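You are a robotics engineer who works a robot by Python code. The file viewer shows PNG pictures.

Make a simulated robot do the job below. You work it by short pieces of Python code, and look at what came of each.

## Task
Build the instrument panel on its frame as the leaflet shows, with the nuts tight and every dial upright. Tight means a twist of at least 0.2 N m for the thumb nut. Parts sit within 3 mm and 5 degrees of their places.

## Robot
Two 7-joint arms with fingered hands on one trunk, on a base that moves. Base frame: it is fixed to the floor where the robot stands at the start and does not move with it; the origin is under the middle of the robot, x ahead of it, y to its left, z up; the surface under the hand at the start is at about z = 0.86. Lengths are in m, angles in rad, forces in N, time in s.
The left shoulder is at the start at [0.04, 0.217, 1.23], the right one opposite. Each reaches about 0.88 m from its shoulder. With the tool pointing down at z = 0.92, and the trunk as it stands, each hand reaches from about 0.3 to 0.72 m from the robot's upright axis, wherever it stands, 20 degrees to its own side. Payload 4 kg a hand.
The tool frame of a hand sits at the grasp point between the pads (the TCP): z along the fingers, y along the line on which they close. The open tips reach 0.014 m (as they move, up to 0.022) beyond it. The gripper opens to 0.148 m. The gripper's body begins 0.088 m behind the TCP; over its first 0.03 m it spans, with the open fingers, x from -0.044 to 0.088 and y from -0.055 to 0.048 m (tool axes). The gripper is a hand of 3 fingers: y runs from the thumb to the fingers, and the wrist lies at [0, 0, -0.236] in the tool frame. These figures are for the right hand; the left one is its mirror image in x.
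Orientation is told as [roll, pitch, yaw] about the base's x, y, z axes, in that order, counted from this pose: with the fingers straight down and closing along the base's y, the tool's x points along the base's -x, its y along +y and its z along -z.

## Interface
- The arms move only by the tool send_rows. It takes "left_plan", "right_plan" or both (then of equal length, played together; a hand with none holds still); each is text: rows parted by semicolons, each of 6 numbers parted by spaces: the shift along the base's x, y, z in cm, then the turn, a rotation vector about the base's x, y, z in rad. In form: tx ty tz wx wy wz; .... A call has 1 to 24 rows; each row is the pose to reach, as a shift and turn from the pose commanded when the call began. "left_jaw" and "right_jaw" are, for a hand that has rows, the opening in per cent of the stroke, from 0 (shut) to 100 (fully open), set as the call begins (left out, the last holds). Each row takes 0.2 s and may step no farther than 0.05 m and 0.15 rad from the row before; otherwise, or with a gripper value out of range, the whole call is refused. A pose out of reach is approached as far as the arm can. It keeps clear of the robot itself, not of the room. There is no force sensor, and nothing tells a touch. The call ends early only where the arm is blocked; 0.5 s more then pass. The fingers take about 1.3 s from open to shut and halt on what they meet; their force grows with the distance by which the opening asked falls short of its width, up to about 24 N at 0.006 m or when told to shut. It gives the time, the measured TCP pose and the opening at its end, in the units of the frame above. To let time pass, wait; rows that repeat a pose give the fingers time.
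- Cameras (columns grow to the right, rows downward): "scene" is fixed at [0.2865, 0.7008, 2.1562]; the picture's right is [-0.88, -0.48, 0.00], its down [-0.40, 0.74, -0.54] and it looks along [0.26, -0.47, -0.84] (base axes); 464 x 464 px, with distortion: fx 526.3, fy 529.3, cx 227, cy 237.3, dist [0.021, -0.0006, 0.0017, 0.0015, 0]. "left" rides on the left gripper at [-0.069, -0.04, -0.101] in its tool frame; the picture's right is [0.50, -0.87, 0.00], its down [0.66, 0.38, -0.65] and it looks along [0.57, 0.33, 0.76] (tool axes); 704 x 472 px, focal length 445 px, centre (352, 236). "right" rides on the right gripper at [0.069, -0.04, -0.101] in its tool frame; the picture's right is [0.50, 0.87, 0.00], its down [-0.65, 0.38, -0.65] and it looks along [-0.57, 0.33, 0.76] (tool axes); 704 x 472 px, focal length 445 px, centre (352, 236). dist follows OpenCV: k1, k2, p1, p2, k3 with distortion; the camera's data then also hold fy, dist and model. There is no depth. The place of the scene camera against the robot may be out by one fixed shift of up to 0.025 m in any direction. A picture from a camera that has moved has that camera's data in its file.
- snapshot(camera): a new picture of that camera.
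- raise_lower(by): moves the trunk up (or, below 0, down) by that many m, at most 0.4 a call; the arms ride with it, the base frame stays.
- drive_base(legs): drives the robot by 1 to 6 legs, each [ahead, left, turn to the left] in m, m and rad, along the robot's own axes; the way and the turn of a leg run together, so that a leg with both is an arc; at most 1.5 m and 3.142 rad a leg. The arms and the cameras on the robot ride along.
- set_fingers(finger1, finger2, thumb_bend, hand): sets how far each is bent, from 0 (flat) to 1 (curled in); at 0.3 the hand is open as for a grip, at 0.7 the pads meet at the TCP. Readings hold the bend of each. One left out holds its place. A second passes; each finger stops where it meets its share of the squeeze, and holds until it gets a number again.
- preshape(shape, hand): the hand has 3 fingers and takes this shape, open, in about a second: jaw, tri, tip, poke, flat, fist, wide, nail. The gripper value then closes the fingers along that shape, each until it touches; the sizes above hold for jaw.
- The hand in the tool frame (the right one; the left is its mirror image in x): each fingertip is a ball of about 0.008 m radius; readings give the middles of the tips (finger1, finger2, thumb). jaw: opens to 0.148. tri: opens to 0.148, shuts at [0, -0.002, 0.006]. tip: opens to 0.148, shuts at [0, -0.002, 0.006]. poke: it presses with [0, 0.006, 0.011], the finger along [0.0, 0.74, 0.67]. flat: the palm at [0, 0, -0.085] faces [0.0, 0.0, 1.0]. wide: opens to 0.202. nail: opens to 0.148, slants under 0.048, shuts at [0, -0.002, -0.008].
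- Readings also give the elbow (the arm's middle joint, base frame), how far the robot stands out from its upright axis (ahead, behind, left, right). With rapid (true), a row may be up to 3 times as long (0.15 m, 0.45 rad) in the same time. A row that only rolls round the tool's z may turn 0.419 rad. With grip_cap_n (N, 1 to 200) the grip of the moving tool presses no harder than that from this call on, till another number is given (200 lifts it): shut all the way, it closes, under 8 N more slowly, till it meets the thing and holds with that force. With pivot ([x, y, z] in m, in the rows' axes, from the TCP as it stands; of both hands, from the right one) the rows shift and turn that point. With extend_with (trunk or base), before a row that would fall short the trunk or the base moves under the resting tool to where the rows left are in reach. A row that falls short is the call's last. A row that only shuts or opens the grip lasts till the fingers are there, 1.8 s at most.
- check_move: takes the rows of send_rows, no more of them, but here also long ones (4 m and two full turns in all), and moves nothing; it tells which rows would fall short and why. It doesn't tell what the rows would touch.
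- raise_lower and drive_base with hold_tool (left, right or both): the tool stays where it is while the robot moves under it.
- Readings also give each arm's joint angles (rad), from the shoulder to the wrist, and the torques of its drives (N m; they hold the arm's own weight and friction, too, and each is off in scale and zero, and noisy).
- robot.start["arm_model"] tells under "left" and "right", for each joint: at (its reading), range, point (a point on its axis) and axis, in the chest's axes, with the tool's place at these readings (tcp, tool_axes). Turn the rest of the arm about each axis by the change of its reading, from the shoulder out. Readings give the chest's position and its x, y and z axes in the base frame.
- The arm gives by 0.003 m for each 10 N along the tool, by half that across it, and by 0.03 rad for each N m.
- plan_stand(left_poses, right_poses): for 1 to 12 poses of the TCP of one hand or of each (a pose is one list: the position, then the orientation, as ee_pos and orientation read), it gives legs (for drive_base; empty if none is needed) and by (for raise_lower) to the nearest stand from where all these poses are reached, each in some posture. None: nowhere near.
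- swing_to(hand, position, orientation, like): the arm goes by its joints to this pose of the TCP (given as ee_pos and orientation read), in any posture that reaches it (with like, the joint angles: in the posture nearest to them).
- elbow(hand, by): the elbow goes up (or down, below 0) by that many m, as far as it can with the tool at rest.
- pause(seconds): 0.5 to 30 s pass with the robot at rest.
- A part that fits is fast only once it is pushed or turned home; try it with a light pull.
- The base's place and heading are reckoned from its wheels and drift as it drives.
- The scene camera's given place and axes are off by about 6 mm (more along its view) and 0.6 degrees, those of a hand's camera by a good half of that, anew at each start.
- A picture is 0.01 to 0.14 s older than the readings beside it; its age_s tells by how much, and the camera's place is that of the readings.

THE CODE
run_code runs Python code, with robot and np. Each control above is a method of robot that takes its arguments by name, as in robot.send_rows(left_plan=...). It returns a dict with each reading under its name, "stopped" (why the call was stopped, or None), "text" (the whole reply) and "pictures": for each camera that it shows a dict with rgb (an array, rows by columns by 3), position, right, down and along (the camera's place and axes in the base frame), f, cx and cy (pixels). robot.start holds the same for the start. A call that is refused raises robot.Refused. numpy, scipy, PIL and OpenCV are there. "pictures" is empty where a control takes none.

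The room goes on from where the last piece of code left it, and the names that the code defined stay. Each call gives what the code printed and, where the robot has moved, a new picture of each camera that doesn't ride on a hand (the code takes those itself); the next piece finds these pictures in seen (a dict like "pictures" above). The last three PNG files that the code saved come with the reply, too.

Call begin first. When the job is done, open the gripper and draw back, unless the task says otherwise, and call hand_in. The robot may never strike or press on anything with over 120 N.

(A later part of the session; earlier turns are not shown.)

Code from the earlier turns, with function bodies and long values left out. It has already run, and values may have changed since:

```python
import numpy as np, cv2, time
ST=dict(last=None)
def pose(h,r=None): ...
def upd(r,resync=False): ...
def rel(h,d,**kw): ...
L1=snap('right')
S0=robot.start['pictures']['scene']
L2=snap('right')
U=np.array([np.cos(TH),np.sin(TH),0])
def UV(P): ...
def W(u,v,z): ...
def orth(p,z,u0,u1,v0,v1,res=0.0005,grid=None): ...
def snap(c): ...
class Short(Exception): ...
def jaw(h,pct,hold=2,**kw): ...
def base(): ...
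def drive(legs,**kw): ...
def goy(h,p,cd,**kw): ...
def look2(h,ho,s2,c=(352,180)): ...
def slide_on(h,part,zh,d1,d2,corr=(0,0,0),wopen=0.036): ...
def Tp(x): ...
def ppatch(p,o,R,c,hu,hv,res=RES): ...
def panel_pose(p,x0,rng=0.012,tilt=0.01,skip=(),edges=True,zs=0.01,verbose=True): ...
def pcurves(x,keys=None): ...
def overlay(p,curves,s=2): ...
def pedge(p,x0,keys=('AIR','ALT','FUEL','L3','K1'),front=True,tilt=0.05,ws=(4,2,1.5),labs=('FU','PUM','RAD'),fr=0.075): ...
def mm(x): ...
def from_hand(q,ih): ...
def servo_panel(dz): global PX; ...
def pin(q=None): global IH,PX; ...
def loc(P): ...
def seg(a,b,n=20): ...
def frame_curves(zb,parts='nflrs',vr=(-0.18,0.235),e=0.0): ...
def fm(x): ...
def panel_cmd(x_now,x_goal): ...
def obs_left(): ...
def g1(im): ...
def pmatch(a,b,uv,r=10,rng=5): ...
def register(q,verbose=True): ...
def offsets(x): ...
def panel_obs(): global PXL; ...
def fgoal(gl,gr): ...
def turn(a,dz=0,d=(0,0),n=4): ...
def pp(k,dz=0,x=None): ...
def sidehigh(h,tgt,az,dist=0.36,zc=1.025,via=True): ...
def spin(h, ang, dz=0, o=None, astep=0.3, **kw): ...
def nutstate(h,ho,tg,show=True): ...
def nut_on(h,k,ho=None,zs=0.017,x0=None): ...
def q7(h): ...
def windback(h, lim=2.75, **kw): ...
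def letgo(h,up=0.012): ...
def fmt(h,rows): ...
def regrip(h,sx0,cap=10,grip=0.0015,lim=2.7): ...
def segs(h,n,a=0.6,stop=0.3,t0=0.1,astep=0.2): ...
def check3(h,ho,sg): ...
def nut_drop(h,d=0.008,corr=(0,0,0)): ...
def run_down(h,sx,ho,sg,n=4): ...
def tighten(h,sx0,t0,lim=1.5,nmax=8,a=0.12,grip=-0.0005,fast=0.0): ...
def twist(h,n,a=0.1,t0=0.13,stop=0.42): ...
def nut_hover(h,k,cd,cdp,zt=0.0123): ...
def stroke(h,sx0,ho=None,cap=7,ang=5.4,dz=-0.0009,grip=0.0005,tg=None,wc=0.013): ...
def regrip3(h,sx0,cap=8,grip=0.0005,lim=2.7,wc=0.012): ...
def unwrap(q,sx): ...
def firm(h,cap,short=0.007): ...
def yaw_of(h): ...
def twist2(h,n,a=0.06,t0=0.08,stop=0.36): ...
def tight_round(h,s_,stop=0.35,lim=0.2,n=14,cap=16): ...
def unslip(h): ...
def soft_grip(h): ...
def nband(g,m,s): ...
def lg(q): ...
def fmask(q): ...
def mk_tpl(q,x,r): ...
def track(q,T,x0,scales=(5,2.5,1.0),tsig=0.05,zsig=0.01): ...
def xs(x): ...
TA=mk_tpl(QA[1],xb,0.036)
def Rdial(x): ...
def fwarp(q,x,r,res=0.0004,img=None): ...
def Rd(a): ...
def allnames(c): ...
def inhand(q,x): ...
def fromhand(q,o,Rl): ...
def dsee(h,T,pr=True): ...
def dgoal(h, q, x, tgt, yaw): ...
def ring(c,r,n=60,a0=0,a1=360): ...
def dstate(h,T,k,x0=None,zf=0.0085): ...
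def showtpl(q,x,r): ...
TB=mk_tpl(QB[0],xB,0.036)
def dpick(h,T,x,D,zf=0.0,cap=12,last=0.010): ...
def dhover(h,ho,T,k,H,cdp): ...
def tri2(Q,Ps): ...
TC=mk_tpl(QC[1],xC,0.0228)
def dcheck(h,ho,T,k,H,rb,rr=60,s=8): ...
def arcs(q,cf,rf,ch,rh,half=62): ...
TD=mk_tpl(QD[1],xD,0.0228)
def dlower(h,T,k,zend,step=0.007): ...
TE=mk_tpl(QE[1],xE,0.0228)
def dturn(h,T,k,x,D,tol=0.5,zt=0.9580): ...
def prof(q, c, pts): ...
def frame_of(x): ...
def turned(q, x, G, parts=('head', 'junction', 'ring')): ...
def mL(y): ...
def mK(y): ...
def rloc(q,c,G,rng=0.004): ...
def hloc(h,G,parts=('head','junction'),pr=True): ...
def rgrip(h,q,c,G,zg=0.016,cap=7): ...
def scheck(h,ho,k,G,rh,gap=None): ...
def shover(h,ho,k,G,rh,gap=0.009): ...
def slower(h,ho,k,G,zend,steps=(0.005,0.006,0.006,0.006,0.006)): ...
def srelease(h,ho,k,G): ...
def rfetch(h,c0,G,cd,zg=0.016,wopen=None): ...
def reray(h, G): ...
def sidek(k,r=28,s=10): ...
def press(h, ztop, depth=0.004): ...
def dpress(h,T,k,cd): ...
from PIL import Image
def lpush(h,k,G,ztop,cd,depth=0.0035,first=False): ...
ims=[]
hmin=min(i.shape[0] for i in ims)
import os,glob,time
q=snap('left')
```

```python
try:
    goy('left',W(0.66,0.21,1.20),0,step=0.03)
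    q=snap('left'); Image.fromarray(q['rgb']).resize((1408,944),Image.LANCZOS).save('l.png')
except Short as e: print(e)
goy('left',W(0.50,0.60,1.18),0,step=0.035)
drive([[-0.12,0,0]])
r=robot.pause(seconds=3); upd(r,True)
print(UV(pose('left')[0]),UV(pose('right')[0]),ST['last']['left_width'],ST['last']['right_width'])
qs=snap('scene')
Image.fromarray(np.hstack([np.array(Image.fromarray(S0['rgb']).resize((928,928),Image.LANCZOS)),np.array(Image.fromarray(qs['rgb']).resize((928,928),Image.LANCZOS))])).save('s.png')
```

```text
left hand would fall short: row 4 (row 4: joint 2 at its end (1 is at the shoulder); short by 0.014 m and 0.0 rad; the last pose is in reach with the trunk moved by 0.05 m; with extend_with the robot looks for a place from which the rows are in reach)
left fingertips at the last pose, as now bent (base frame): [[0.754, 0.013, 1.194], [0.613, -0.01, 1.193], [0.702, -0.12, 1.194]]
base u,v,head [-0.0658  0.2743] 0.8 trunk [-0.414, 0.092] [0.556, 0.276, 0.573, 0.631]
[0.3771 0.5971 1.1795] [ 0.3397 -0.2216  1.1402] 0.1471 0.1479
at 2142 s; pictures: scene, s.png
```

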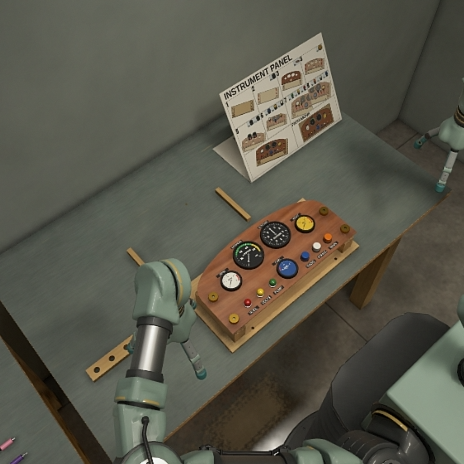

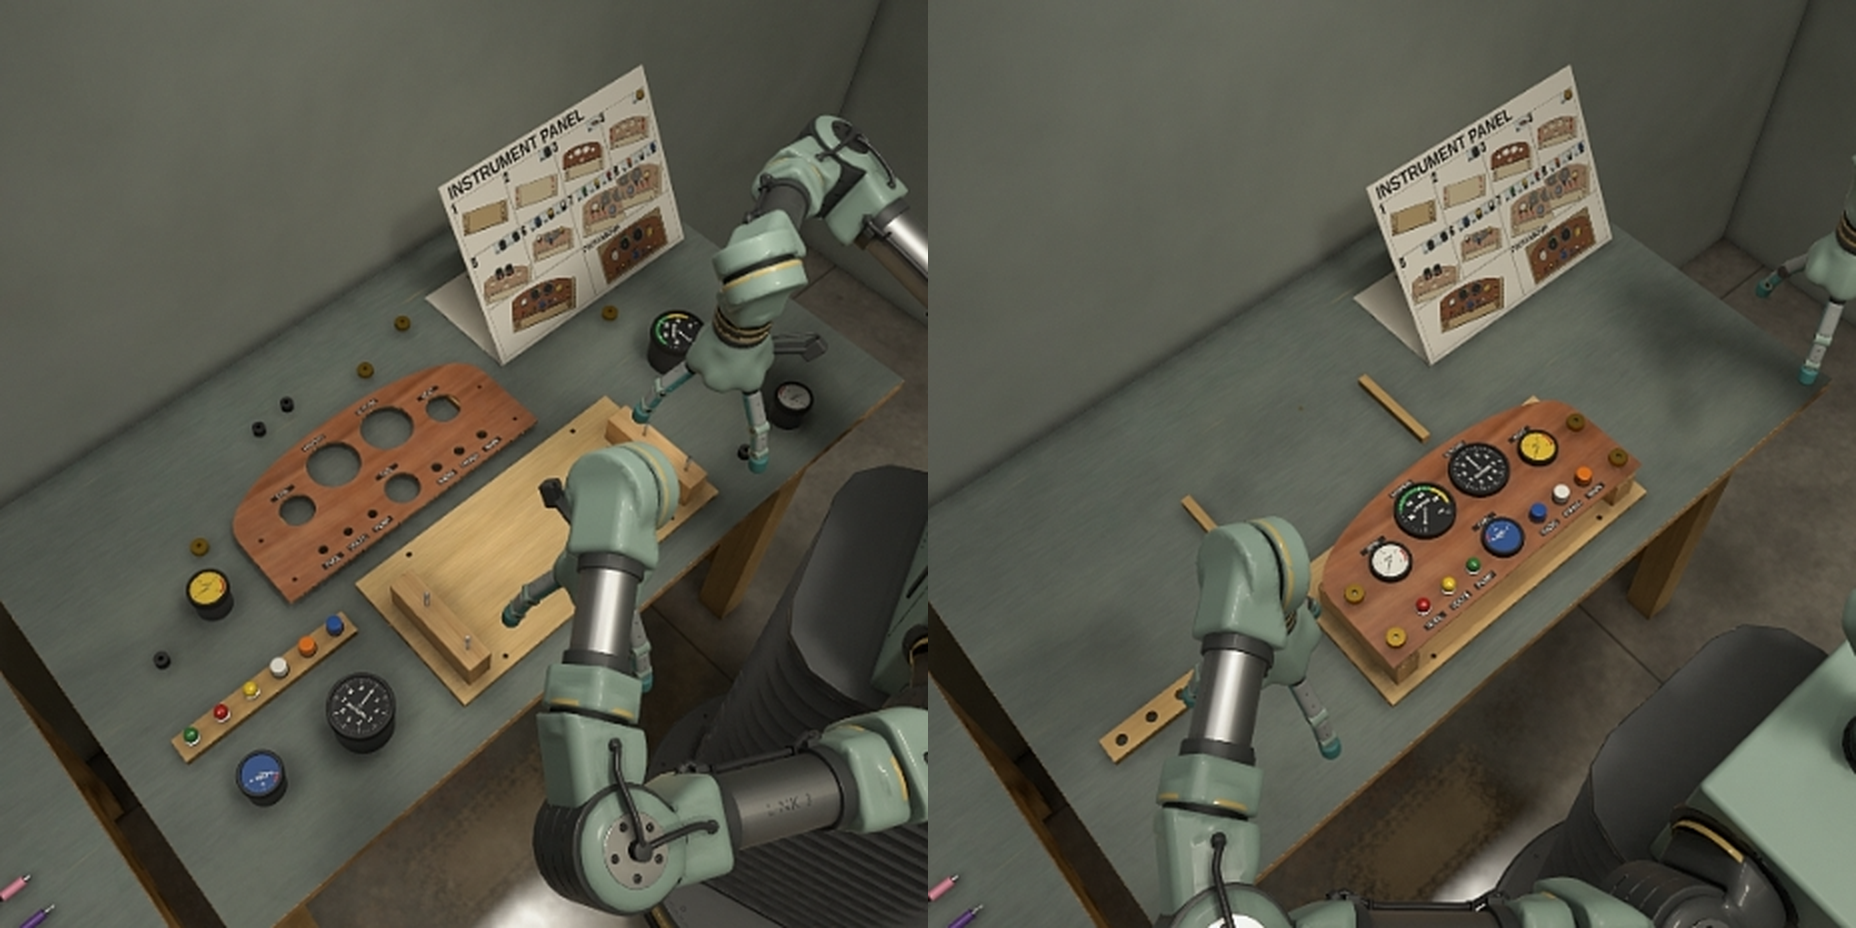

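Request:
hand_in()

```text
Handed in.
```

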